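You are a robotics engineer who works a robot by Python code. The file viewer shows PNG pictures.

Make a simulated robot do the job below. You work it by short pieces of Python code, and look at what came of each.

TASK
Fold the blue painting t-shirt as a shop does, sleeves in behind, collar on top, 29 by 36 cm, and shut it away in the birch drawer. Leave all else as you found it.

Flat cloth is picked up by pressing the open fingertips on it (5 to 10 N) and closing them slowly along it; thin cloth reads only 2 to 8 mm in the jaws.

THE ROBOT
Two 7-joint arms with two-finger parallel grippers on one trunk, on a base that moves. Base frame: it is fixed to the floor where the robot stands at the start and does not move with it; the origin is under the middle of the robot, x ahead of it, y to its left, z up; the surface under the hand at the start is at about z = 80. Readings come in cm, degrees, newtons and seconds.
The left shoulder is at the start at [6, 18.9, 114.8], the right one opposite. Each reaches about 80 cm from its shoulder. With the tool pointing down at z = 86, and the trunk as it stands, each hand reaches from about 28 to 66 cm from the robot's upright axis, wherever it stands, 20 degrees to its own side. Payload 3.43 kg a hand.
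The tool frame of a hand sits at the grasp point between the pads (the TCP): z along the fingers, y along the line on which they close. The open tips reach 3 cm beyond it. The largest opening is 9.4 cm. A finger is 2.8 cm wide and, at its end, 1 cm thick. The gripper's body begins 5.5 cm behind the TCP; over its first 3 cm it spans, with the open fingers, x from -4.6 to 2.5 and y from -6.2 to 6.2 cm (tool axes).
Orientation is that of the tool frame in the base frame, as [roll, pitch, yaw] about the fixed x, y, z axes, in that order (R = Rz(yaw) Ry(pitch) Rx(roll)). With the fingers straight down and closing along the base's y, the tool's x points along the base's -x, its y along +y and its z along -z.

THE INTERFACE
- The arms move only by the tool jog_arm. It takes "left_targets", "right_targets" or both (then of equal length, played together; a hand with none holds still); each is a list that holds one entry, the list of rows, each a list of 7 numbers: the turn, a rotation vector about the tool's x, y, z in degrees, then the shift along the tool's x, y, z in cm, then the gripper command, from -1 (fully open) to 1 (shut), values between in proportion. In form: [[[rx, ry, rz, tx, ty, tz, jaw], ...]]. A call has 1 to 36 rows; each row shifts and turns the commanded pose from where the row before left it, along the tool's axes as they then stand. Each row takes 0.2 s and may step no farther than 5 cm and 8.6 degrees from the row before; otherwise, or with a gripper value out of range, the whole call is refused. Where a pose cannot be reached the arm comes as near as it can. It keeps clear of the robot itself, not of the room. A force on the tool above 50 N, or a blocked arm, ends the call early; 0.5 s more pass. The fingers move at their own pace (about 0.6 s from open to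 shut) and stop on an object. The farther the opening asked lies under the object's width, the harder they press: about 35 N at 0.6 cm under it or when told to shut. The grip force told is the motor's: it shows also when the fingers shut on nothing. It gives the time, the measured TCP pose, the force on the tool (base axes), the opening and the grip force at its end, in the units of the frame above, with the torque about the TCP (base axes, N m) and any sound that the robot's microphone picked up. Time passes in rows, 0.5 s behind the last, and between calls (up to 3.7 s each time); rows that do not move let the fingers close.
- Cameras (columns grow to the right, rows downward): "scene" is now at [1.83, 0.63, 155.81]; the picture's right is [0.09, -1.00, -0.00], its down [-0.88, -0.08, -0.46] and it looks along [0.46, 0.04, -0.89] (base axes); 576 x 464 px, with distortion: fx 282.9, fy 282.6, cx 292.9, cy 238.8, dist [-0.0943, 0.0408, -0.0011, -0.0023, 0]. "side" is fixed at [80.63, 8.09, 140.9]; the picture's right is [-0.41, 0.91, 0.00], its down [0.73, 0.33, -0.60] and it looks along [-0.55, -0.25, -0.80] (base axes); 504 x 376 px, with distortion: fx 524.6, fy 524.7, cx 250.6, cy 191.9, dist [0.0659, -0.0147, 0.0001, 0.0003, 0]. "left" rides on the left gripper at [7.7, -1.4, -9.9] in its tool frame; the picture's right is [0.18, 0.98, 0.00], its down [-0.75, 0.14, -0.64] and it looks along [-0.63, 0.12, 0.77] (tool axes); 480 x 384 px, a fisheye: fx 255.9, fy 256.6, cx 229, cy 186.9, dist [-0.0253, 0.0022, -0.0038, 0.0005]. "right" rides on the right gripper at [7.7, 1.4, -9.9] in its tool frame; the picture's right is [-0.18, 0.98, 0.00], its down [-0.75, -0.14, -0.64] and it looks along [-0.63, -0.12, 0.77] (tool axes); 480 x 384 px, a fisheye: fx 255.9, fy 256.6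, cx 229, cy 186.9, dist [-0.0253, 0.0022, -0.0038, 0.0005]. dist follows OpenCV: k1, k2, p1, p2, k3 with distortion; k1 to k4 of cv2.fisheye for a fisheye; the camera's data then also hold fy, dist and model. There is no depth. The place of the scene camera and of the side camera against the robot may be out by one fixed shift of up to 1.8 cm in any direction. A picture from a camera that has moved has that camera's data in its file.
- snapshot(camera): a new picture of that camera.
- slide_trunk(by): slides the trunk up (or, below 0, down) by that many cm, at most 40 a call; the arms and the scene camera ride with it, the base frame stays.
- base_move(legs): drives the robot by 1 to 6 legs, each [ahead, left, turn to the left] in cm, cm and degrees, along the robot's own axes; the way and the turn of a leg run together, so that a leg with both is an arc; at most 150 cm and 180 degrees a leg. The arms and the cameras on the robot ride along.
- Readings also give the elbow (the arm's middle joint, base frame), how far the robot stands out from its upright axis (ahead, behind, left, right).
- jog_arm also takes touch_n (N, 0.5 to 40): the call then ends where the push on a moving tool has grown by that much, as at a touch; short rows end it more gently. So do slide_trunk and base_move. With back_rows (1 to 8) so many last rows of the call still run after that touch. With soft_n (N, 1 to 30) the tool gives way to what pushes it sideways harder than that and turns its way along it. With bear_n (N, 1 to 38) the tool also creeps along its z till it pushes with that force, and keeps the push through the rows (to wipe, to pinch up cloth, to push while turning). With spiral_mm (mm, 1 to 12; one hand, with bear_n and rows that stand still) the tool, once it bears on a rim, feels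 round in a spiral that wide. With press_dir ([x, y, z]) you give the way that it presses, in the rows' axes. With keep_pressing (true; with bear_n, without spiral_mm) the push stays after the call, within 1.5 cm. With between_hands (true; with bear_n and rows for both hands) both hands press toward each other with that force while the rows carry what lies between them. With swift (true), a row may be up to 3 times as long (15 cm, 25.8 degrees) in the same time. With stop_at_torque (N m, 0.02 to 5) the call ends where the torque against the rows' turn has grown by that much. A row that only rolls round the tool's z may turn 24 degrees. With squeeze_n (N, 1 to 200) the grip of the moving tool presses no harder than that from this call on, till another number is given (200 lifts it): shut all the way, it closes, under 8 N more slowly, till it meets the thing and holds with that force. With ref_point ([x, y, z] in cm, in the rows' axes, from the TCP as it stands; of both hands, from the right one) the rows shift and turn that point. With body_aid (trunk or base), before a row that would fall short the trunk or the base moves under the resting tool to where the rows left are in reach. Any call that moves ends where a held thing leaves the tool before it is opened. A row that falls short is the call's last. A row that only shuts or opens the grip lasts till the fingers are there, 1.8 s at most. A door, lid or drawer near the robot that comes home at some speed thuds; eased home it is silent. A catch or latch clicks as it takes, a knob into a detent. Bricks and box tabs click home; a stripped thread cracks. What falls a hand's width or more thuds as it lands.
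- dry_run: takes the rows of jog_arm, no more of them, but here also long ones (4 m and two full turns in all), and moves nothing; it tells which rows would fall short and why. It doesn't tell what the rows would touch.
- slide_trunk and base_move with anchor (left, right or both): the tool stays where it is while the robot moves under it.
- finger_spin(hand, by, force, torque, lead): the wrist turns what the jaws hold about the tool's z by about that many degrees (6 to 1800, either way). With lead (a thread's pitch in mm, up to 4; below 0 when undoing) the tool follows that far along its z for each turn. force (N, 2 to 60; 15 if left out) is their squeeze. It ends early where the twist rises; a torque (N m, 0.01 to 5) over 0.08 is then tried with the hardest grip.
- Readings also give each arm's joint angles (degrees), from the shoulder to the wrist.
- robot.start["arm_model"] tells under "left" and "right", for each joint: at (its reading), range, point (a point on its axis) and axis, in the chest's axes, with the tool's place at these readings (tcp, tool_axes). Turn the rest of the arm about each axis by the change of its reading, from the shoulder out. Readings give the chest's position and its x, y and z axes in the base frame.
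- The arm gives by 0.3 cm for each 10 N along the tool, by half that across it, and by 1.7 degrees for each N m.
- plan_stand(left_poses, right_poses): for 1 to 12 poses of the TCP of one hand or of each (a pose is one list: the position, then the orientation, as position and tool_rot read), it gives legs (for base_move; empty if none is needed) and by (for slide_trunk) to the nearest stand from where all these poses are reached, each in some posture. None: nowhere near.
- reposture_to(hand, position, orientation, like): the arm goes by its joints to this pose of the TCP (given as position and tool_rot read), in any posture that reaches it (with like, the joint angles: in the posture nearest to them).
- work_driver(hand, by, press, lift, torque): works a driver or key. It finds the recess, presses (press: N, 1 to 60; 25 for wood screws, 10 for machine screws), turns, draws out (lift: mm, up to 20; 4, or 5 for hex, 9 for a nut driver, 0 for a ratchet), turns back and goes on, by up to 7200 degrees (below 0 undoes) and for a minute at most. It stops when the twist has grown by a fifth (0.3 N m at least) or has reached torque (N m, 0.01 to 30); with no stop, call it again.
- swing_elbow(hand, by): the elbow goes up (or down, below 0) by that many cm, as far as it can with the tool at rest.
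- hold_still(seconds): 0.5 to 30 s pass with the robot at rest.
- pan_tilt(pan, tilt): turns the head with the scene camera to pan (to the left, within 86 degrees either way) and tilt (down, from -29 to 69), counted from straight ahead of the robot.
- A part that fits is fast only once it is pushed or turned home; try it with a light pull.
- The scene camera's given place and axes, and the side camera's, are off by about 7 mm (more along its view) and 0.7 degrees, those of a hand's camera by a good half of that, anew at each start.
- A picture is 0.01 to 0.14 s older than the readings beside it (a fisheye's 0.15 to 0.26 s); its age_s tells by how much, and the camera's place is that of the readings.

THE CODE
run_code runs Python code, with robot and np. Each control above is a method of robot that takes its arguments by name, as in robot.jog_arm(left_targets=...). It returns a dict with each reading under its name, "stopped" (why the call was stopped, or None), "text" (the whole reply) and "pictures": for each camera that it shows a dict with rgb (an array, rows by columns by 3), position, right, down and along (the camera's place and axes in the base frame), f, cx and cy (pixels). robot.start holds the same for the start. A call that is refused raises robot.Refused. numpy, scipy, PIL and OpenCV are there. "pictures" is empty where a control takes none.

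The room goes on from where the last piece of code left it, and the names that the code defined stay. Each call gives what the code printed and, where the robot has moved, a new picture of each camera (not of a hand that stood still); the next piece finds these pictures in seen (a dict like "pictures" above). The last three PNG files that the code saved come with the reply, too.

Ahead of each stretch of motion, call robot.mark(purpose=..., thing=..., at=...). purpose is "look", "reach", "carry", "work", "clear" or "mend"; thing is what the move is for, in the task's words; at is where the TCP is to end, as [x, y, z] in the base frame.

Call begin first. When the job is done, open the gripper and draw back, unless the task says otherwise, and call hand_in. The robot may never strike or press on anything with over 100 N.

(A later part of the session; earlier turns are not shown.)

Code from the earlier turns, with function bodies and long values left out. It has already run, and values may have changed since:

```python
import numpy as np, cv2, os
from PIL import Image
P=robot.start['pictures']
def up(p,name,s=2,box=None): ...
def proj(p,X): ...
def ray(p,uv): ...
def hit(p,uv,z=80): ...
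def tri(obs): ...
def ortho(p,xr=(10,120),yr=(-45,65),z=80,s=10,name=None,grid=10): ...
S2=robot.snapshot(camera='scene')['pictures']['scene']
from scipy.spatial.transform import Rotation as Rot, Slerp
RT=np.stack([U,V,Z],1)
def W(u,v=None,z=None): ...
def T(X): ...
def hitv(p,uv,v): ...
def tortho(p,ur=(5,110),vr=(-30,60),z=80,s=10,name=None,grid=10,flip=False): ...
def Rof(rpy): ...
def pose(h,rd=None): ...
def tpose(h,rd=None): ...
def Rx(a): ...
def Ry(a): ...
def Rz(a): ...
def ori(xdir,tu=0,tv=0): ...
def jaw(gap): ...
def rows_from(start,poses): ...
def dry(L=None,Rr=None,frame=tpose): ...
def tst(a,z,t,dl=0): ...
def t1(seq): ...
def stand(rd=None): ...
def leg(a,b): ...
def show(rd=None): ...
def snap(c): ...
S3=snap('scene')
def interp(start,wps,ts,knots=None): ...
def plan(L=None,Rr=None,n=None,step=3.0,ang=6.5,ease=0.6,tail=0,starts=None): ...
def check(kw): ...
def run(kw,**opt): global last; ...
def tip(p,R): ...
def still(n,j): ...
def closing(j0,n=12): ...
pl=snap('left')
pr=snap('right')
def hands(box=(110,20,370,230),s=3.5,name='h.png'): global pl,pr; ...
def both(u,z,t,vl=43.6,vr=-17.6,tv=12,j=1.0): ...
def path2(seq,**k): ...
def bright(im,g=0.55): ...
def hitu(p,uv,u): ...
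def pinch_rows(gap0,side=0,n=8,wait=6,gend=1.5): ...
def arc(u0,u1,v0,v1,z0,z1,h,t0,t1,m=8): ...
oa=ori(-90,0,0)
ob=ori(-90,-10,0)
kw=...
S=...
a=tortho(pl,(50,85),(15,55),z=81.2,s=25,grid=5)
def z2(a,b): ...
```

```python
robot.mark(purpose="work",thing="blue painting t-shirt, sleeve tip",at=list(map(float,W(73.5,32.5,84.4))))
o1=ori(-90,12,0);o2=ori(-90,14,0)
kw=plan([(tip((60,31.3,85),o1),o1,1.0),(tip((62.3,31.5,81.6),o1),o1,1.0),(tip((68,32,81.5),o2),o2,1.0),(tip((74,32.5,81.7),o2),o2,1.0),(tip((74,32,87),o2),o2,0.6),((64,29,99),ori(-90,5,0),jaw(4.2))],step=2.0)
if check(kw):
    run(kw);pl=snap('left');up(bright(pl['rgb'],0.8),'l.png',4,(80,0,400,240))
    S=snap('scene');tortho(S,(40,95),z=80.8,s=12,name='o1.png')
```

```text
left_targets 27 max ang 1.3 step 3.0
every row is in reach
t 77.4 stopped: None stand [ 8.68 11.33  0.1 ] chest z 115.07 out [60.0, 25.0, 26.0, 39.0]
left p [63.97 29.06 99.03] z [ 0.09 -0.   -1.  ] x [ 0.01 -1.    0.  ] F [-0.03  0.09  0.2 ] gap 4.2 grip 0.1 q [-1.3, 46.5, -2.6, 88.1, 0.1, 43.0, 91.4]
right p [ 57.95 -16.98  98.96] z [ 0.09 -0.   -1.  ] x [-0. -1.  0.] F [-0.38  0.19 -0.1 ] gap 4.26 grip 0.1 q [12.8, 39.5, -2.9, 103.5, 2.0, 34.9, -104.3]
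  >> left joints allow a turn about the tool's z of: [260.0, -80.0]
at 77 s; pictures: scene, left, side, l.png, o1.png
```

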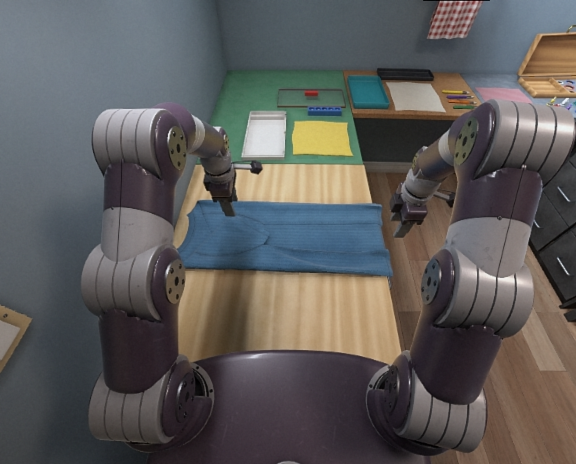

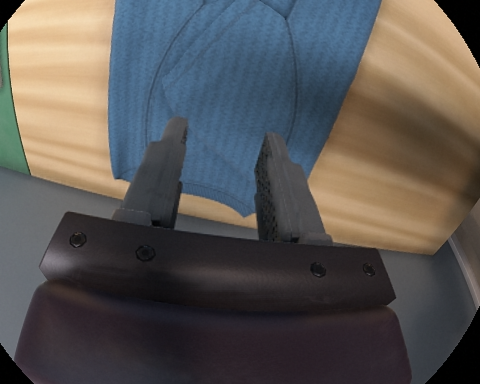

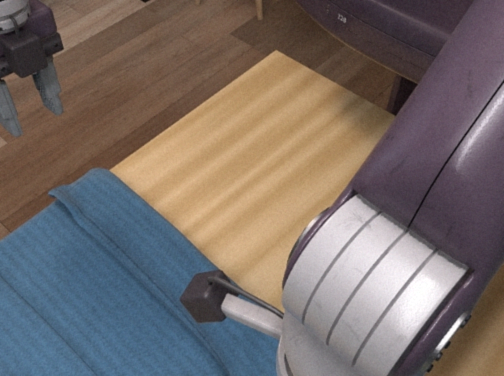

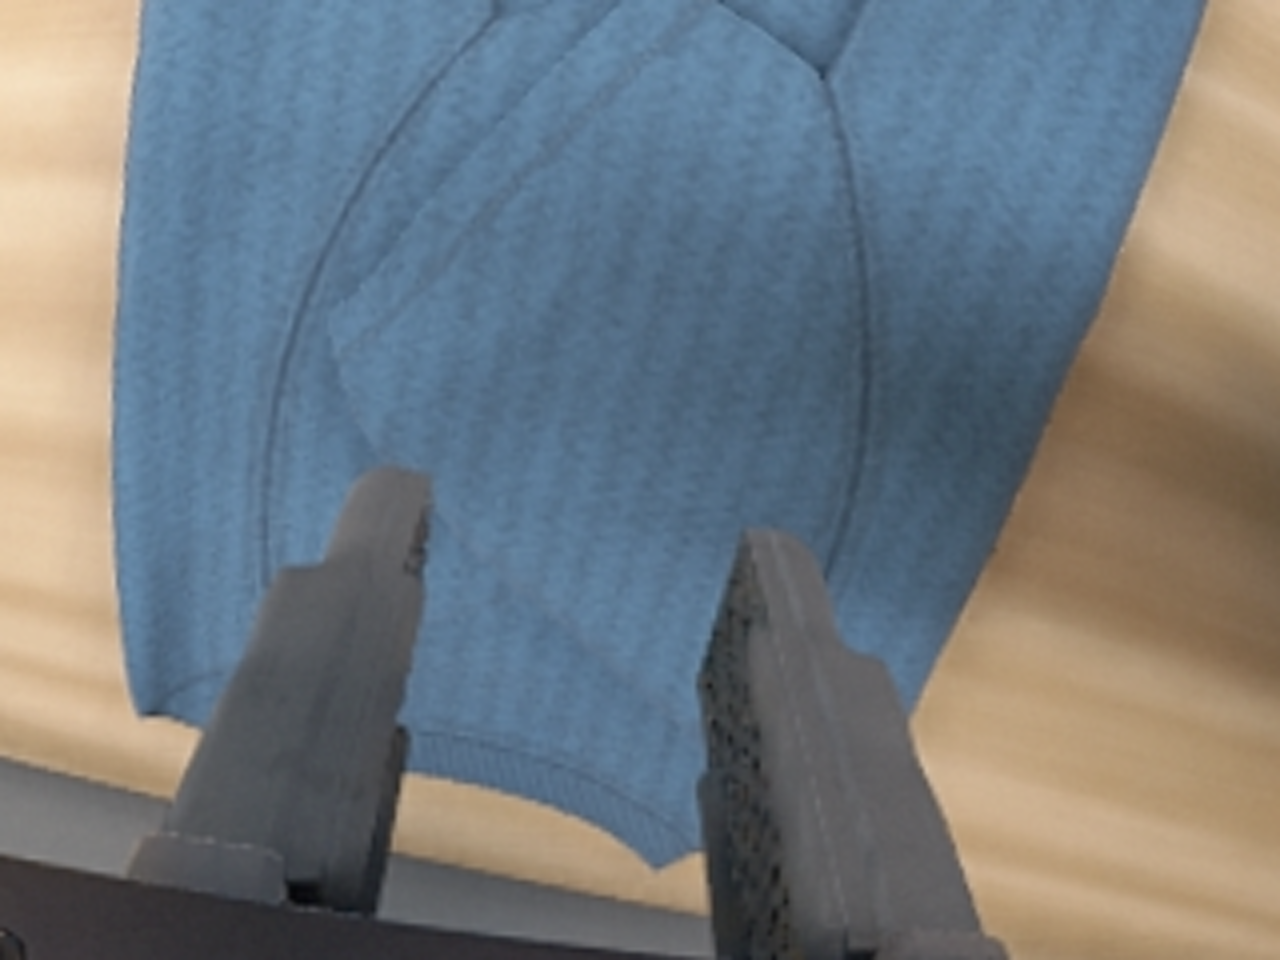

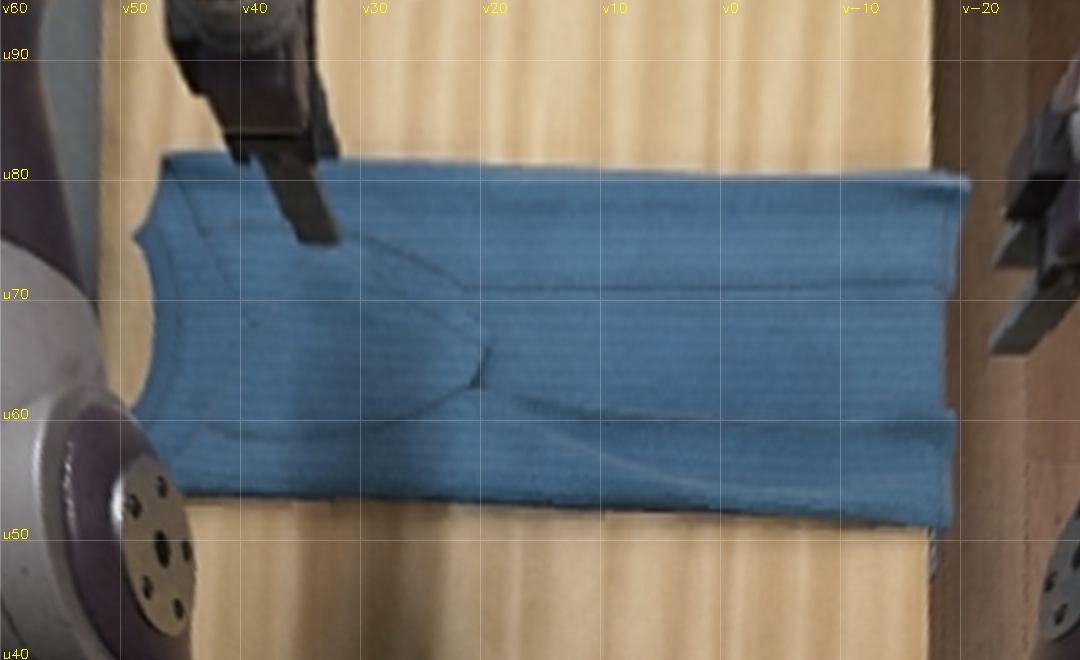

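```python
A=[];b=[]
for st,px in [((-0.29,0.03,18.5),(345,50)),((8.68,11.33,0.1),(392,88)),((-16.44,11,-0.5),(446,66))]:
    d=T(ray(P['side'],px))[0][:2];o=T(P['side']['position'])[:2];n=np.array([-d[1],d[0]])/np.linalg.norm(d)
    Rm=Rz(st[2])[:2,:2];A.append(n@Rm);b.append(n@(o-np.array(st[:2])))
print('column front right edge (ahead,left)',np.linalg.lstsq(np.array(A),np.array(b),rcond=None)[0:2])
for z in (110,125,140): print(z,hit(S2,[(349,425),(460,450),(400,412)],z)[:,:2].ravel())
print('chest front',hit(S3,[(290,351)],102),stand())
# reach test in robot axes from the present stand (ahead,left,z), tool x toward the robot
s0=stand()
def rel(a,l,z,o): return (np.array([s0[0]+a,s0[1]+l,z]),o,1)
for a,t in [(64,8),(66,12),(68,16),(70,22),(72,28),(74,35)]:
    o=ori(180,t,0)
    d=robot.dry_run(left_targets=[rows_from(tpose('left'),[rel(50,12,95,ori(180,0,0)),rel(a,12,83,o)])],right_targets=[rows_from(tpose('right'),[rel(50,-12,95,ori(180,0,0)),rel(a,-12,83,o)])]);print(a,t,d['text'][:200])
```

```text
column front right edge (ahead,left) (array([-13.34, -11.61]), array([0.31]))
110 [-13.18  -9.71 -28.52  -7.53 -20.72 -11.74]
125 [-10.6   -9.4  -21.03  -7.92 -15.73 -10.78]
140 [ -8.02  -9.1  -13.54  -8.31 -10.73  -9.83]
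chest front [[  2.99  11.02 102.  ]] [ 8.68 11.33  0.1 ]
64 8 every row is in reach
66 12 every row is in reach
68 16 every row is in reach
70 22 every row is in reach
72 28 every row is in reach
74 35 every row is in reach
at 77 s; pictures: scene, side
```

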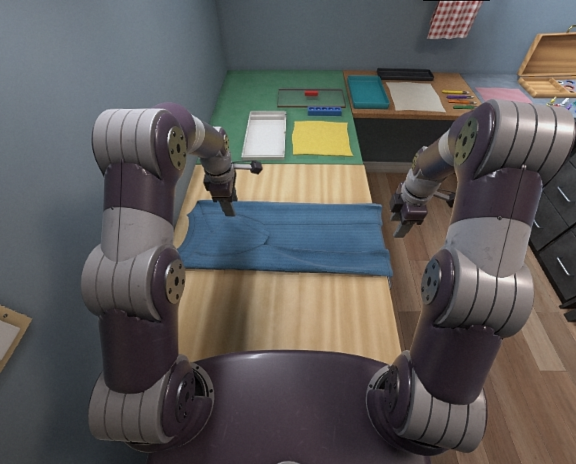

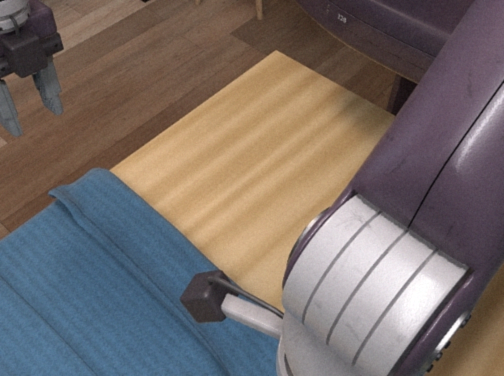

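```python
def sim(st,legs,n=40):
    out=[];st=np.array(st,float)
    for a,l,t in legs:
        for i in range(n):
            st=st+np.r_[Rz(st[2]+t/n/2)[:2,:2]@np.array([a,l])/n,t/n];out.append(st.copy())
    return np.array(out)
def colclear(path,rects):
    pts=np.array([(a,l) for a in np.linspace(-25,-8,5) for l in np.linspace(-12,12,13)])
    m=[]
    for s in path:
        q=pts@Rz(s[2])[:2,:2].T+s[:2]
        m.append(min(np.hypot(np.maximum(0,np.maximum(r[0]-q[:,0],q[:,0]-r[1])),np.maximum(0,np.maximum(r[2]-q[:,1],q[:,1]-r[3]))).min() for r in rects))
    return np.array(m)
rects=[(12.5,200,-18,52),(49,66,-23,-18)]
mid=(10,-25,42);goal=(66.5,-27,90)
legs=[leg(stand(),mid),leg(mid,goal)];pth=sim(stand(),legs);print(legs,pth[-1],colclear(pth,rects)[::5])
for a,t in [(32,-30),(32,-40),(30,-45),(28,-50),(26,-55),(24,-60)]:
    o=ori(180,t,0);om=ori(180,0,0)
    d=robot.dry_run(left_targets=[rows_from(tpose('left'),[rel(50,12,103,om),rel(a,12,84.5,o)])],right_targets=[rows_from(tpose('right'),[rel(50,-12,103,om),rel(a,-12,84.5,o)])]);print(a,t,d['text'][:260])
for a,t in [(68,35),(68,45),(70,40)]:
    o=ori(180,t,0)
    d=robot.dry_run(left_targets=[rows_from(tpose('left'),[rel(50,12,95,ori(180,0,0)),rel(a,12,83,o)])],right_targets=[rows_from(tpose('right'),[rel(50,-12,95,ori(180,0,0)),rel(a,-12,83,o)])]);print(a,t,d['text'][:200])
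```

```text
[[-12.082028724449556, -35.15709179452241, 41.9], [21.78502928941911, -53.99395717633532, 48.0]] [ 66.5 -27.   90. ] [11.87 11.95 11.55 10.69 10.2  10.82 11.83 13.2  14.1  12.22 12.18 14.79 16.77 17.04 14.67 12.93]
32 -30 every row is in reach
32 -40 every row is in reach
30 -45 left hand would fall short: row 2 (row 2: joint 6 at its end (1 is at the shoulder); short by 0.9 cm and 2.0 degrees; the last pose is in reach with the trunk moved by 5.0 cm; with body_aid the robot looks for a place from which the rows are in reach)
right ha
28 -50 left hand would fall short: row 2 (row 2: joint 6 at its end (1 is at the shoulder); short by 10.6 cm and 19.0 degrees; no clear posture reaches the last pose from here; it does with the base 10.0 cm ahead and 0.0 to the left; it does with the tool turned by [
26 -55 left hand would fall short: row 2 (row 2: joint 6 at its end (1 is at the shoulder); short by 17.2 cm and 32.0 degrees; no clear posture reaches the last pose from here; it does with the base 10.0 cm ahead and 0.0 to the left; it does with the tool turned by [
24 -60 left hand would fall short: row 2 (row 2: joint 6 at its end (1 is at the shoulder); short by 21.4 cm and 40.0 degrees; no clear posture reaches the last pose from here; it does with the base 10.0 cm ahead and 0.0 to the left; it does with the tool turned by [
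68 35 every row is in reach
68 45 every row is in reach
70 40 every row is in reach
at 77 s; pictures: scene, side
```

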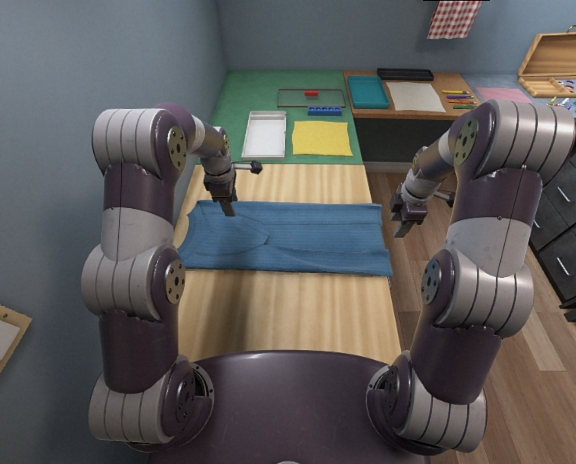

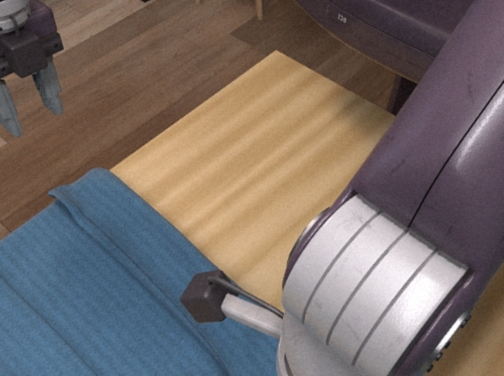

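```python
show()
robot.mark(purpose="reach",thing="blue painting t-shirt, shoulder corners",at=list(map(float,W(54.5,43.5,83.3))))
mid=(10,-25,42);goal=(66.5,-27,90)
last=robot.base_move(legs=[leg(stand(),mid),leg(mid,goal)]);show()
S=snap('scene');tortho(S,(30,105),z=80.8,s=12,name='o1.png');up(S,'s.png',2)
```

```text
t 77.4 stopped: None stand [ 8.68 11.33  0.1 ] chest z 115.07 out [60.0, 25.0, 26.0, 39.0]
left p [63.97 29.06 99.03] z [ 0.09 -0.   -1.  ] x [ 0.01 -1.    0.  ] F [-0.03  0.09  0.2 ] gap 4.2 grip 0.1 q [-1.3, 46.5, -2.6, 88.1, 0.1, 43.0, 91.4]
right p [ 57.95 -16.98  98.96] z [ 0.09 -0.   -1.  ] x [-0. -1.  0.] F [-0.38  0.19 -0.1 ] gap 4.26 grip 0.1 q [12.8, 39.5, -2.9, 103.5, 2.0, 34.9, -104.3]
  >> left joints allow a turn about the tool's z of: [260.0, -80.0]
t 83.0 stopped: None stand [ 65.68 -25.67  90.6 ] chest z 115.08 out [60.0, 25.0, 26.0, 39.0]
left p [47.51 29.62 98.92] z [ 0.    0.08 -1.  ] x [1.   0.01 0.  ] F [ 0.06 -0.19  0.3 ] gap 4.2 grip 0.0 q [-1.3, 46.7, -2.7, 87.8, 0.1, 43.2, 91.4]
right p [93.57 23.92 98.94] z [-0.    0.09 -1.  ] x [1.   0.01 0.  ] F [-0.38 -0.13 -0.1 ] gap 4.26 grip 0.0 q [12.9, 39.5, -2.9, 103.5, 2.0, 34.9, -104.3]
at 83 s; pictures: scene, right, left, side, o1.png, s.png
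```

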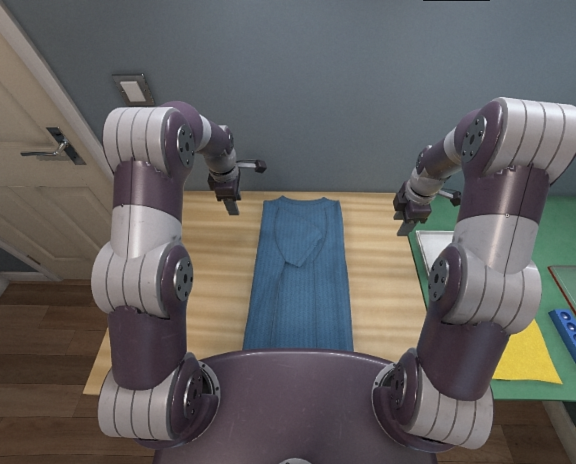

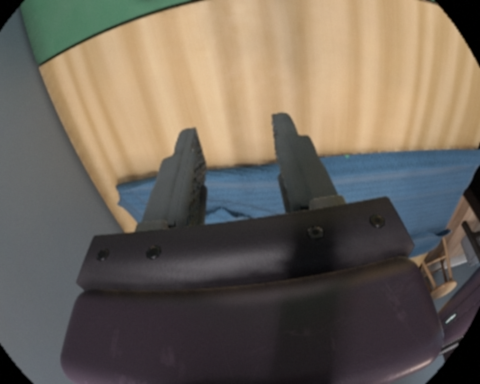

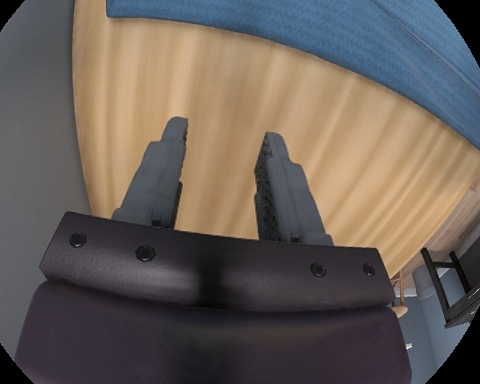

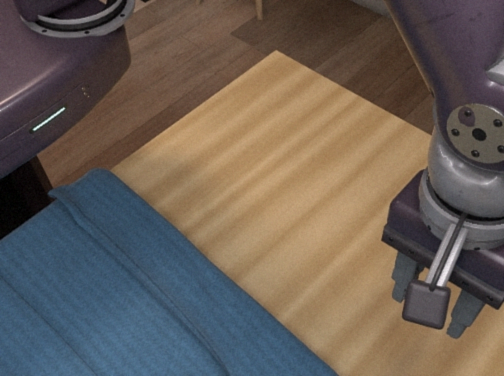

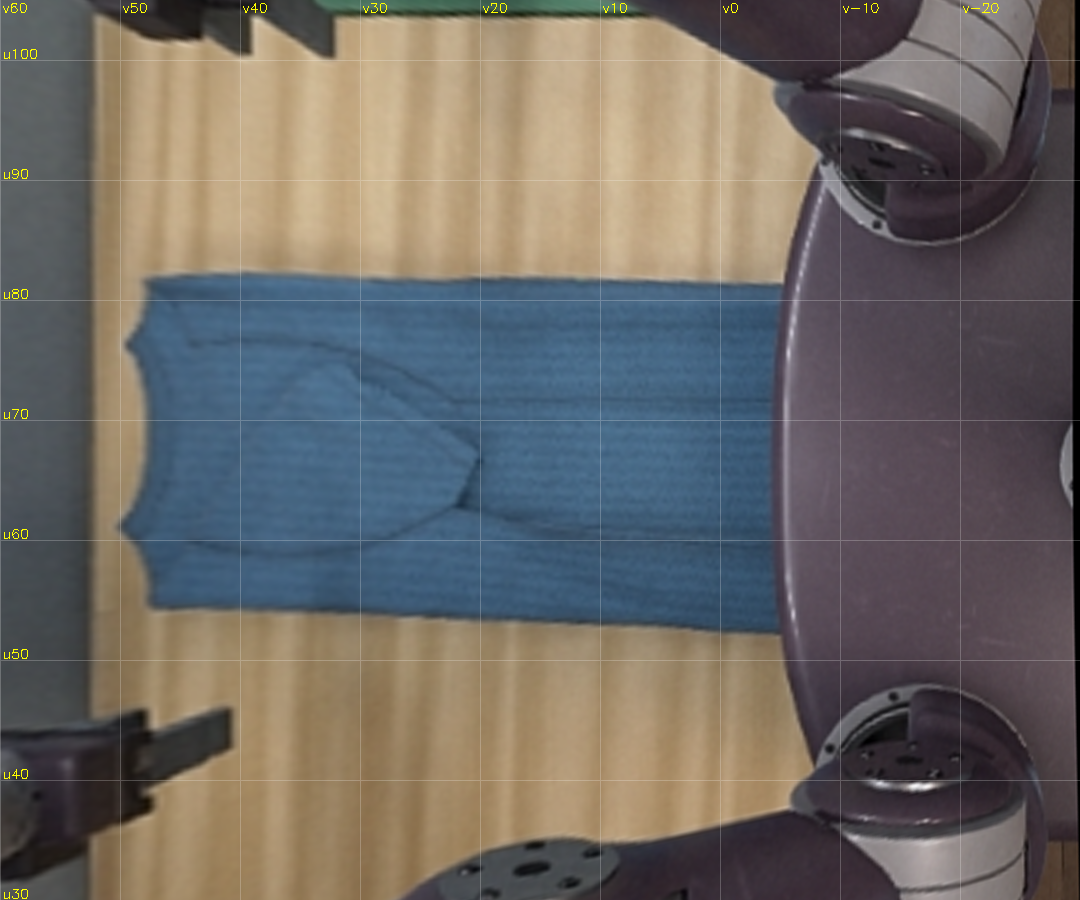

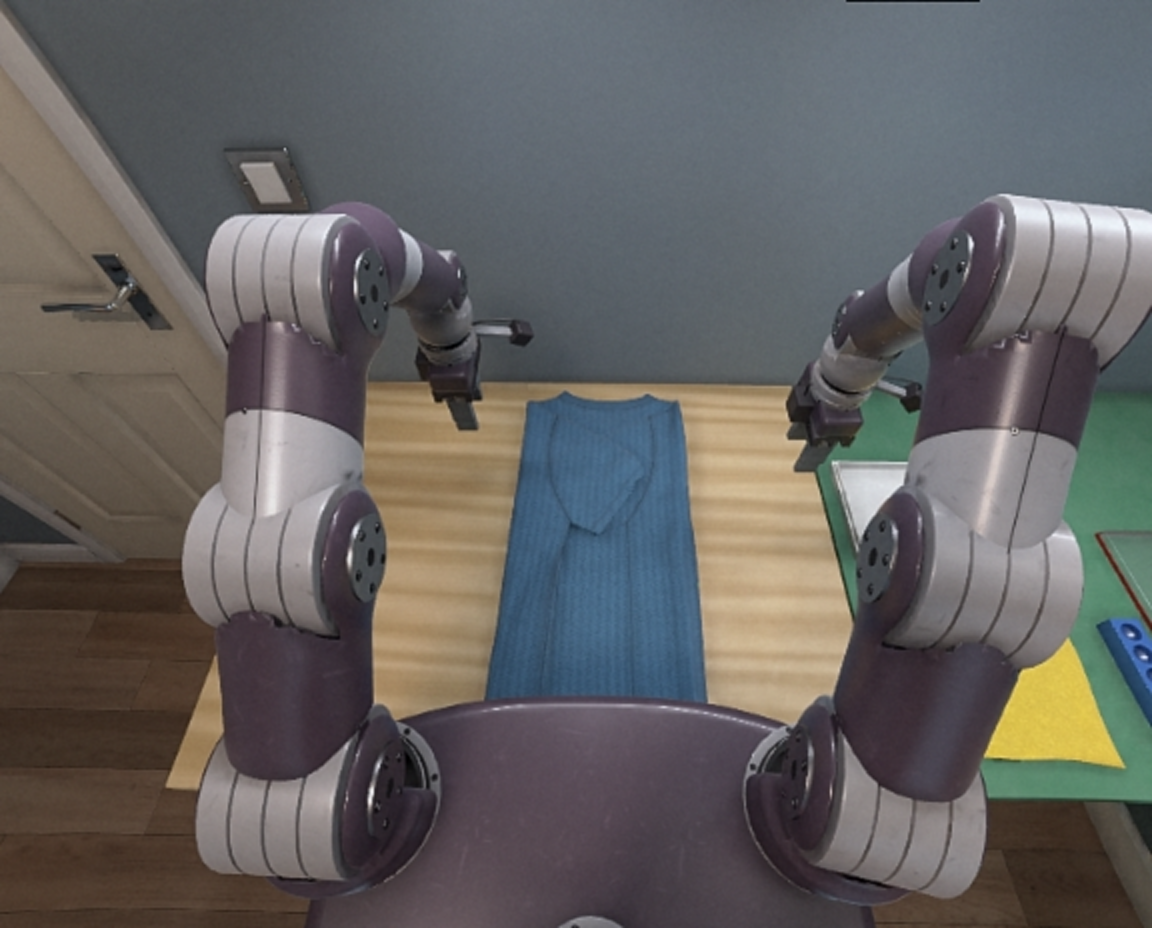

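```python
oF=ori(-90,0,35);gF=jaw(3.8)
kw=plan([(tip((55.2,43.5,85),oF),oF,gF)],[(tip((80.3,43.5,85),oF),oF,gF)],step=3)
if check(kw):
    run(kw);hands((0,0,480,300),2)
    a=tortho(pl,(45,70),(30,55),z=80.7,s=28,grid=5);b=tortho(pr,(65,90),(30,55),z=80.7,s=28,grid=5)
    Image.fromarray(np.hstack([a,b])).save('o1.png')
```

```text
left_targets 17 max ang 7.6 step 1.5
right_targets 17 max ang 7.5 step 2.0
every row is in reach
t 88.4 stopped: None stand [ 65.69 -25.68  90.6 ] chest z 115.73 out [71.0, 25.0, 26.0, 26.0]
left p [55.12 41.89 87.46] z [ 0.    0.57 -0.82] x [-0.   -0.82 -0.57] F [-0.13  0.06  0.3 ] gap 3.91 grip 0.0 q [-10.0, 68.1, 3.4, 70.1, -55.6, 6.4, 63.1]
right p [80.41 41.76 87.5 ] z [ 0.    0.57 -0.82] x [-0.   -0.82 -0.57] F [-0.1  -0.66  0.2 ] gap 3.97 grip 0.0 q [-4.4, 69.6, -2.8, 77.5, 102.1, -3.1, -98.0]
  >> left joints allow a turn about the tool's z of: [240.0, -140.0]
  >> right joints allow a turn about the tool's z of: [330.0, -90.0]
at 88 s; pictures: scene, right, left, side, h.png, o1.png
```

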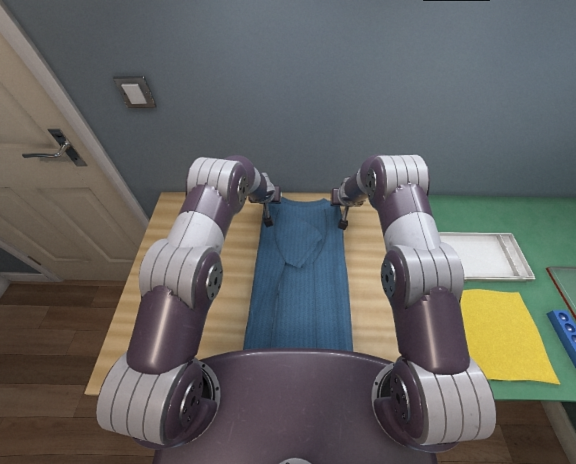

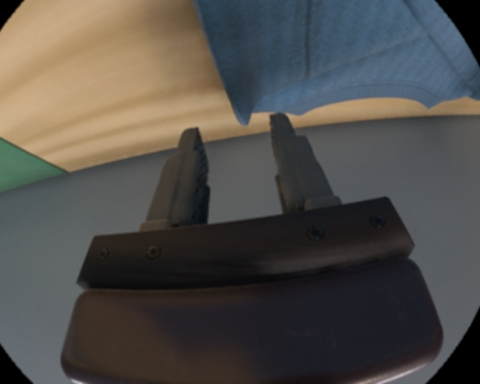

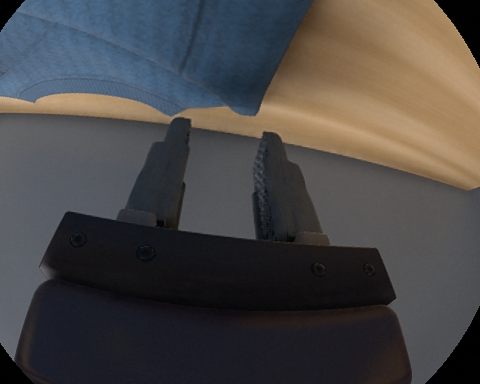

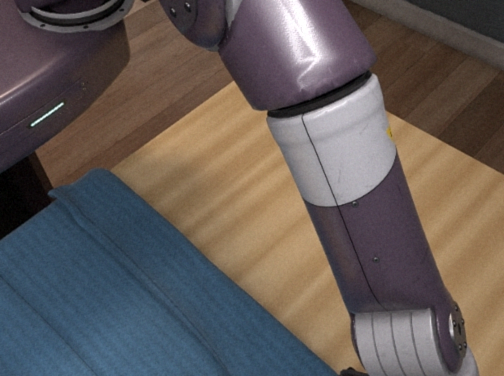

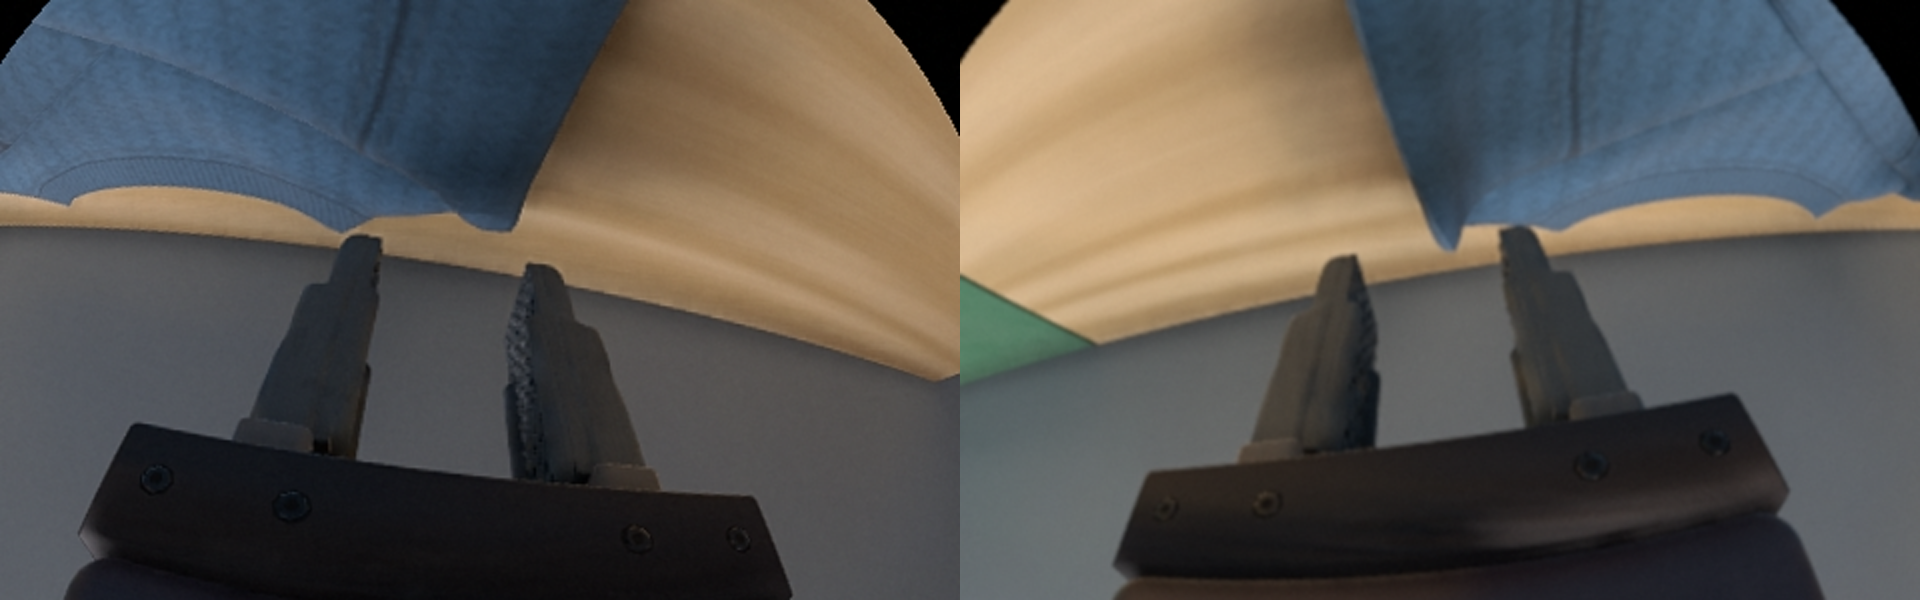

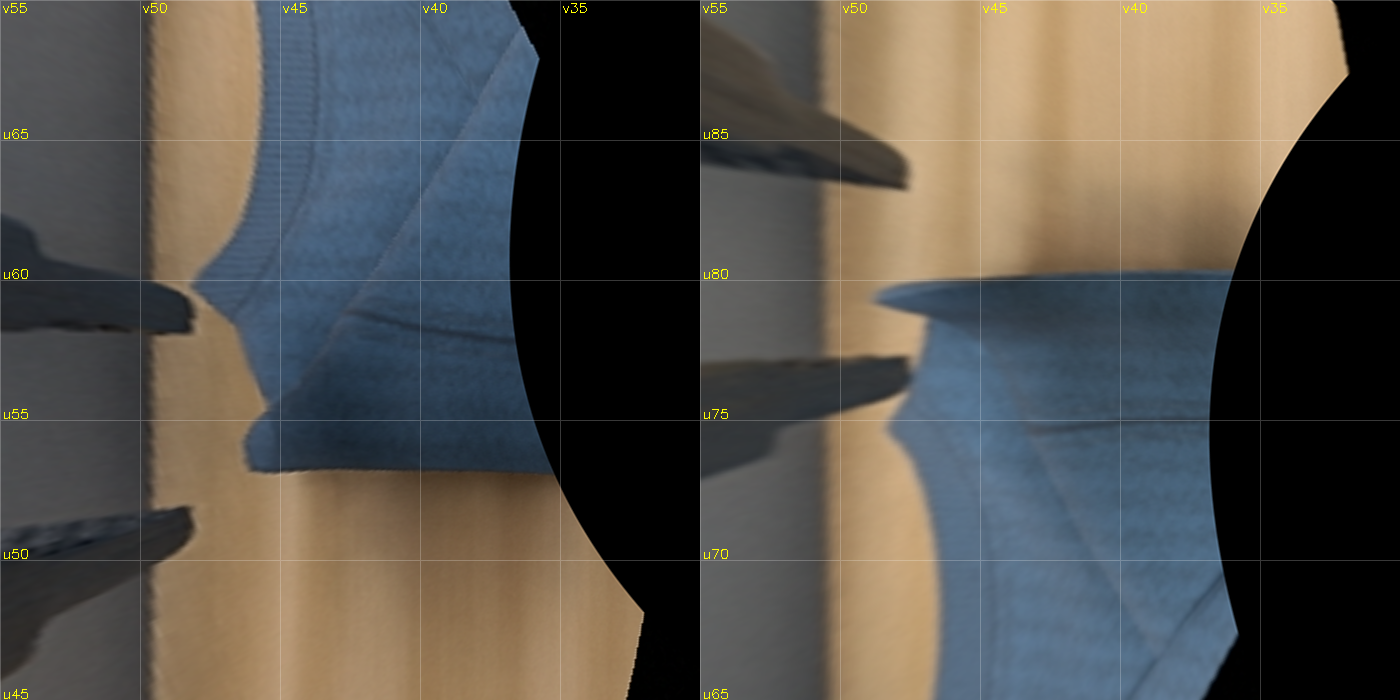

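```python
oFL=ori(-90,5,35);oFR=ori(-90,-5,35);g33=jaw(3.3)
kw=plan([(tip((54.45,44.5,83.2),oFL),oFL,g33),(tip((54.45,44.7,82.0),oFL),oFL,g33)],[(tip((79.05,44.8,83.2),oFR),oFR,g33),(tip((79.05,45.0,82.0),oFR),oFR,g33)],step=1.0)
if check(kw):
    run(kw)
    pd=[0.574,0,0.819]
    run(dict(left_targets=[still(7,g33)],right_targets=[still(7,g33)]),bear_n=7,press_dir=pd)
    hands()
```

```text
left_targets 5 max ang 2.0 step 0.9
right_targets 5 max ang 2.0 step 0.9
right hand would fall short: row 3 (row 3: the arm can't take that pose from this posture; short by 0.8 cm and 2.0 degrees; another posture of the arm reaches the last pose; with body_aid the robot looks for a place from which the rows are in reach)
at 88 s; pictures: scene, side
```

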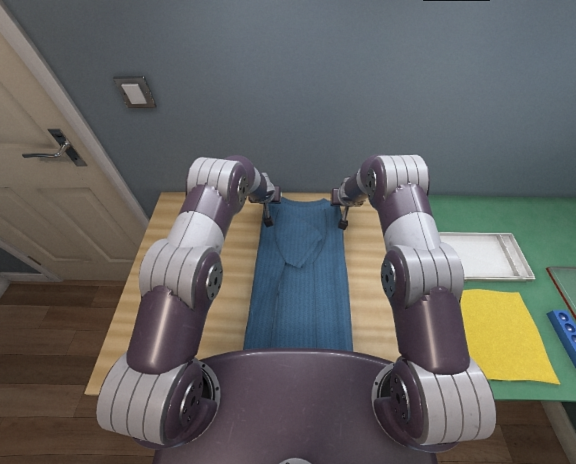

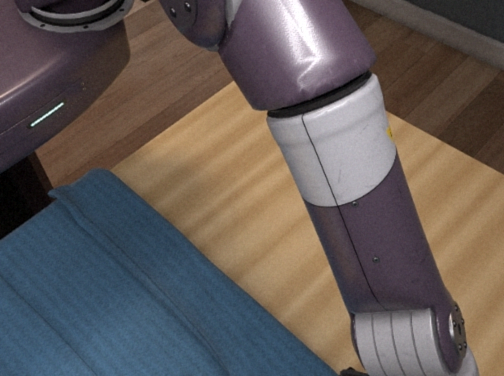

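```python
for tv,tu in [(35,0),(30,0),(30,5),(27,5),(25,5),(27,0)]:
    a=ori(-90,tu,tv);b=ori(-90,-tu,tv)
    Lw=[(tip((54.45,44.5,83.2),a),a,g33),(tip((54.45,44.7,82.0),a),a,g33)]
    Rw=[(tip((79.05,44.8,83.2),b),b,g33),(tip((79.05,45.0,82.0),b),b,g33)]
    kw=plan(Lw,Rw,step=0.8,ang=1.5)
    t1_=robot.dry_run(**kw)['text']
    o5=ori(-90,0,5)
    kw=plan(Lw+[(tip((55.8,44.7,81.0),a),a,g33),((55.5,24,103),o5,g33)],Rw+[(tip((77.7,45,81.0),b),b,g33),((77.3,24,103),o5,g33)],step=1.5,ang=2)
    print(tv,tu,t1_[:200],'||',robot.dry_run(**kw)['text'][:300])
```

```text
35 0 every row is in reach || right hand would fall short: row 12, 13, 17, 19, 21, 23, 25 (row 12: joint 5 at its end (1 is at the shoulder); short by 0.4 cm and 1.0 degrees; another posture of the arm reaches the last pose; with body_aid the robot looks for a place from which the rows are in reach)
30 0 right hand would fall short: row 5 (row 5: joint 5 at its end (1 is at the shoulder); short by 0.7 cm and 0.0 degrees; another posture of the arm reaches the last pose; with body_aid the robot looks f || right hand would fall short: row 14, 17, 21, 24, 26 (row 14: joint 5 at its end (1 is at the shoulder); short by 1.0 cm and 2.0 degrees; another posture of the arm reaches the last pose; with body_aid the robot looks for a place from which the rows are in reach)
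30 5 right hand would fall short: row 4, 5, 6 (row 4: joint 5 at its end (1 is at the shoulder); short by 0.5 cm and 2.0 degrees; another posture of the arm reaches the last pose; with body_aid the robot l || right hand would fall short: row 4, 5, 6, 22, 25, 27 (row 4: joint 5 at its end (1 is at the shoulder); short by 0.4 cm and 1.0 degrees; another posture of the arm reaches the last pose; with body_aid the robot looks for a place from which the rows are in reach)
27 5 right hand would fall short: row 4, 5, 6, 7 (row 4: joint 5 at its end (1 is at the shoulder); short by 0.4 cm and 1.0 degrees; another posture of the arm reaches the last pose; with body_aid the robo || right hand would fall short: row 5, 6, 7, 28 (row 5: joint 5 at its end (1 is at the shoulder); short by 0.3 cm and 1.0 degrees; another posture of the arm reaches the last pose; with body_aid the robot looks for a place from which the rows are in reach)
25 5 right hand would fall short: row 5, 6, 7 (row 5: joint 5 at its end (1 is at the shoulder); short by 0.3 cm and 1.0 degrees; another posture of the arm reaches the last pose; with body_aid the robot l || right hand would fall short: row 4, 7, 8 (row 4: joint 5 at its end (1 is at the shoulder); short by 0.4 cm and 1.0 degrees; another posture of the arm reaches the last pose; with body_aid the robot looks for a place from which the rows are in reach)
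27 0 right hand would fall short: row 5, 6 (row 5: joint 5 at its end (1 is at the shoulder); short by 0.6 cm and 2.0 degrees; another posture of the arm reaches the last pose; with body_aid the robot look || right hand would fall short: row 5, 6, 14, 18, 24, 27 (row 5: joint 5 at its end (1 is at the shoulder); short by 0.4 cm and 1.0 degrees; another posture of the arm reaches the last pose; with body_aid the robot looks for a place from which the rows are in reach)
at 88 s; pictures: scene, side
```

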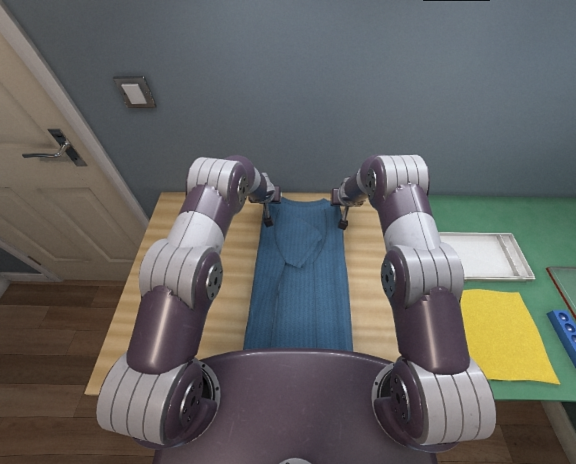

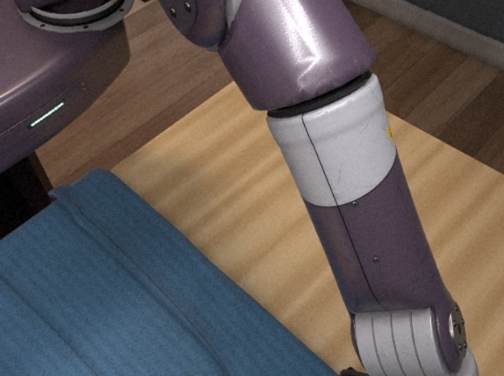

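```python
AM=robot.start['arm_model']
def fk(h,q,rd=None):
    rd=rd or last;m=AM[h];R=np.eye(3);t=np.zeros(3);pts=[]
    for i in range(7):
        ax=np.array(m['axis'][i]);ax=ax/np.linalg.norm(ax);p=np.array(m['point'][i])
        pts.append(R@p+t)
        Ri=Rot.from_rotvec(ax*np.radians(q[i]-m['at'][i])).as_matrix()
        t=R@(p-Ri@p)+t;R=R@Ri
    C=np.array(rd['chest axes']).T;c=np.array(rd['chest position'])
    return T(C@(R@np.array(m['tcp'])+t)+c),RT.T@C@R@np.array(m['tool_axes']).T,T((np.array(pts)@C.T)+c)
q0=np.array(last['right_joint angles']);print(fk('right',q0)[:2],tpose('right'))
from scipy.optimize import least_squares
def ik(h,p,R,q0,w=0.02):
    rg=np.array(AM[h]['range'])
    def f(q):
        a,b,_=fk(h,q);return np.r_[a-p,20*Rot.from_matrix(b.T@R).as_rotvec(),w*(q-q0)*0.1]
    s=least_squares(f,np.clip(q0,rg[:,0]+.1,rg[:,1]-.1),bounds=(rg[:,0],rg[:,1]));return s.x,np.linalg.norm(s.fun[:6])
oFL=ori(-90,4,28);oFR=ori(-90,-4,28)
pg=tip((79.1,44.3,85),oFR)
q1,e=ik('right',pg,oFR,np.array([-5,70,-2,72,0,10,5.]));print(q1,e)
for s in np.linspace(0,1,6):
    p,R,_=fk('right',q0+(q1-q0)*s);print(p+3*R[:,2],R[:,2],R[:,0])
```

```text
(array([80.3, 41.6, 87.6]), array([[-0.  , -1.  ,  0.  ],
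       [-0.82,  0.  ,  0.57],
       [-0.57, -0.  , -0.82]])) (array([80.41, 41.76, 87.5 ]), array([[-0.  , -1.  ,  0.  ],
       [-0.82,  0.  ,  0.57],
       [-0.57, -0.  , -0.82]]))
[-3.72 73.73 -4.13 65.58  5.41 16.6   0.44] 0.000571715911791801
[80.31 43.33 85.14] [ 0.    0.57 -0.82] [-0.   -0.82 -0.57]
[78.75 44.73 85.92] [-0.06  0.6  -0.79] [-0.01 -0.8  -0.6 ]
[77.45 45.23 86.17] [-0.12  0.59 -0.79] [-0.02 -0.8  -0.6 ]
[76.89 45.07 85.93] [-0.15  0.56 -0.82] [-0.02 -0.83 -0.56]
[77.4  44.62 85.42] [-0.13  0.51 -0.85] [-0.02 -0.86 -0.51]
[79.1 44.3 85. ] [-0.06  0.47 -0.88] [-0.03 -0.88 -0.47]
at 88 s; pictures: none, as the robot has not moved
```

```python
def rpy(Rt): return list(map(float,Rot.from_matrix(RT@Rt).as_euler('xyz',degrees=True)))
last=robot.reposture_to(hand='right',position=list(map(float,W(pg))),orientation=rpy(oFR),like=list(map(float,q1)));show()
Lw=[(tip((54.45,44.4,83.2),oFL),oFL,g33),(tip((54.45,44.7,81.9),oFL),oFL,g33)]
Rw=[(tip((79.05,44.8,83.2),oFR),oFR,g33),(tip((79.05,45.0,81.9),oFR),oFR,g33)]
o5=ori(-90,0,5)
print(robot.dry_run(**plan(Lw+[(tip((55.8,44.7,81.0),oFL),oFL,g33),((55.5,24,103),o5,g33)],Rw+[(tip((77.7,45,81.0),oFR),oFR,g33),((77.3,24,103),o5,g33)],step=1.5,ang=2))['text'])
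kw=plan(Lw,Rw,step=1.0,ang=2)
if check(kw):
    run(kw)
    pd=[0.469,0,0.883]
    run(dict(left_targets=[still(7,g33)],right_targets=[still(7,g33)]),bear_n=7,press_dir=pd)
    hands()
```

```text
t 90.6 stopped: None stand [ 65.69 -25.67  90.6 ] chest z 115.73 out [71.0, 25.0, 26.0, 26.0]
left p [55.13 41.9  87.48] z [ 0.    0.57 -0.82] x [-0.   -0.82 -0.57] F [-0.06  0.19  0.1 ] gap 3.91 grip 0.1 q [-10.0, 67.9, 3.5, 70.1, -55.7, 6.4, 63.2]
right p [79.25 42.99 87.61] z [-0.07  0.47 -0.88] x [-0.03 -0.88 -0.47] F [-0.38 -0.44  0.  ] gap 3.97 grip 0.0 q [-3.7, 78.0, -13.3, 70.8, 6.4, 16.4, -0.7]
every row is in reach
left_targets 7 max ang 2.1 step 0.7
right_targets 7 max ang 0.1 step 0.7
every row is in reach
t 92.5 stopped: None stand [ 65.69 -25.67  90.6 ] chest z 115.73 out [72.0, 25.0, 26.0, 26.0]
left p [54.19 43.17 84.5 ] z [ 0.05  0.47 -0.88] x [ 0.04 -0.88 -0.47] F [0.06 0.13 0.4 ] gap 3.3 grip 0.0 q [-7.3, 82.8, -11.1, 63.5, -0.5, 16.3, 8.6]
right p [79.26 43.52 84.52] z [-0.05  0.47 -0.88] x [-0.03 -0.88 -0.47] F [-0.51 -0.38  0.4 ] gap 3.36 grip 0.1 q [-3.9, 83.2, -12.8, 65.2, 3.7, 15.9, 2.2]
  >> left joints allow a turn about the tool's z of: [180.0, -160.0]
  >> right joints allow a turn about the tool's z of: [170.0, -170.0]
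t 94.1 stopped: None stand [ 65.69 -25.68  90.6 ] chest z 115.76 out [72.0, 25.0, 26.0, 26.0]
left p [54.34 43.15 83.22] z [ 0.06  0.48 -0.88] x [ 0.04 -0.88 -0.47] F [-1.01 -0.76  7.4 ] gap 3.3 grip 0.1 q [-7.4, 85.2, -10.9, 60.9, -0.4, 16.1, 8.6]
right p [79.21 43.56 83.75] z [-0.06  0.48 -0.88] x [-0.04 -0.88 -0.47] F [ 0.47 -0.79  6.6 ] gap 3.36 grip 0.1 q [-3.9, 84.9, -12.6, 63.2, 4.3, 15.8, 1.8]
  >> left joints allow a turn about the tool's z of: [180.0, -160.0]
  >> right joints allow a turn about the tool's z of: [170.0, -170.0]
at 94 s; pictures: scene, right, left, side, h.png
```

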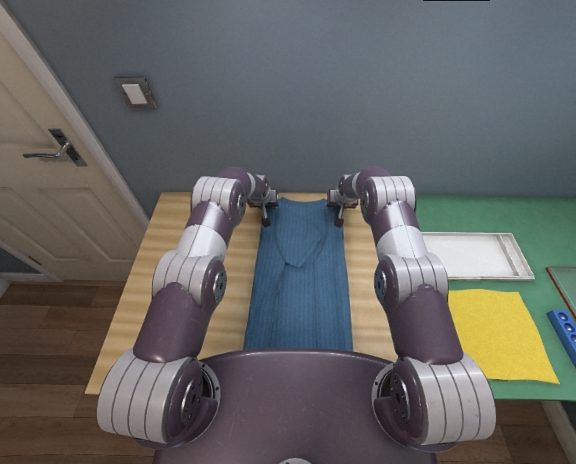

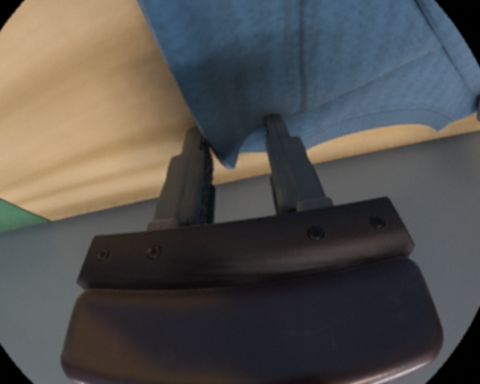

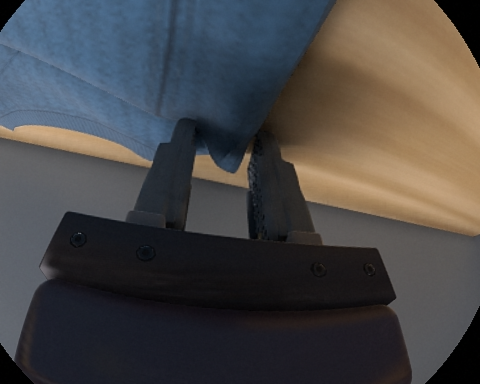

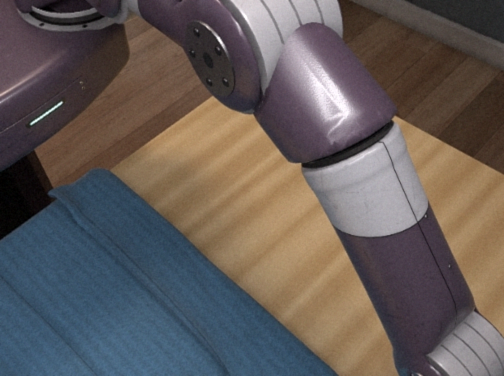

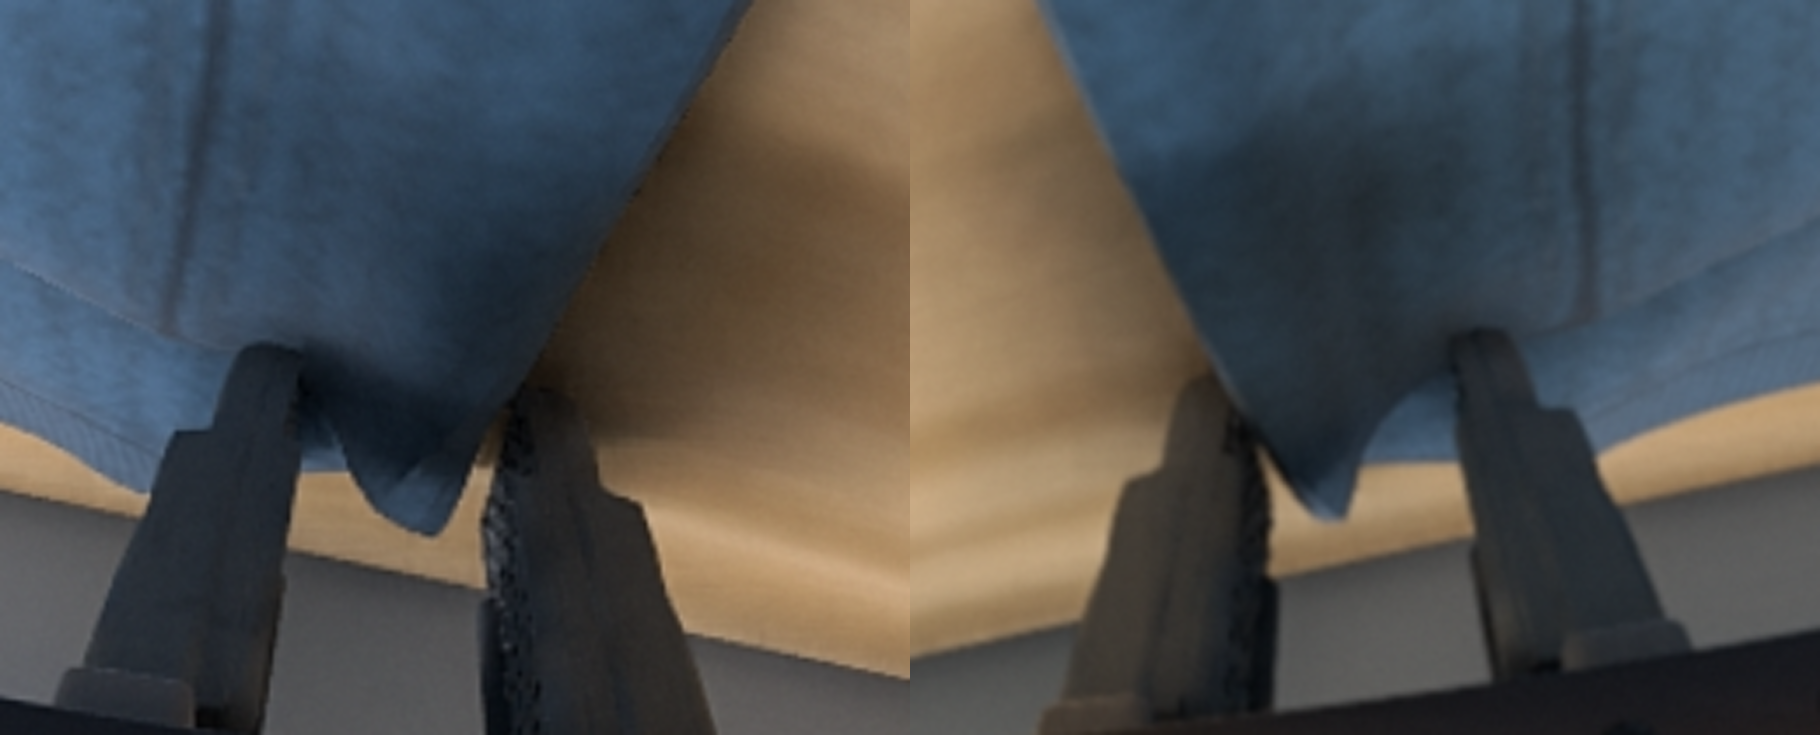

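```python
run(dict(left_targets=[pinch_rows(3.3,-1,n=6,wait=1)],right_targets=[pinch_rows(3.3,1,n=6,wait=1)]),bear_n=6,press_dir=pd)
hands()
```

```text
t 96.5 stopped: None stand [ 65.69 -25.67  90.6 ] chest z 115.75 out [72.0, 25.0, 26.0, 26.0]
left p [55.58 43.21 83.35] z [ 0.06  0.47 -0.88] x [ 0.03 -0.88 -0.47] F [-1.93  0.41  6.  ] gap 0.61 grip 5.2 q [-8.6, 85.4, -11.0, 60.2, -0.7, 16.8, 9.7]
right p [77.88 43.57 83.83] z [-0.05  0.47 -0.88] x [-0.04 -0.88 -0.47] F [ 1.26 -0.95  6.2 ] gap 0.53 grip 8.0 q [-5.4, 85.0, -12.7, 62.6, 1.2, 16.7, 6.0]
  >> left joints allow a turn about the tool's z of: [180.0, -160.0]
  >> right joints allow a turn about the tool's z of: [170.0, -180.0]
at 97 s; pictures: scene, right, left, side, h.png
```

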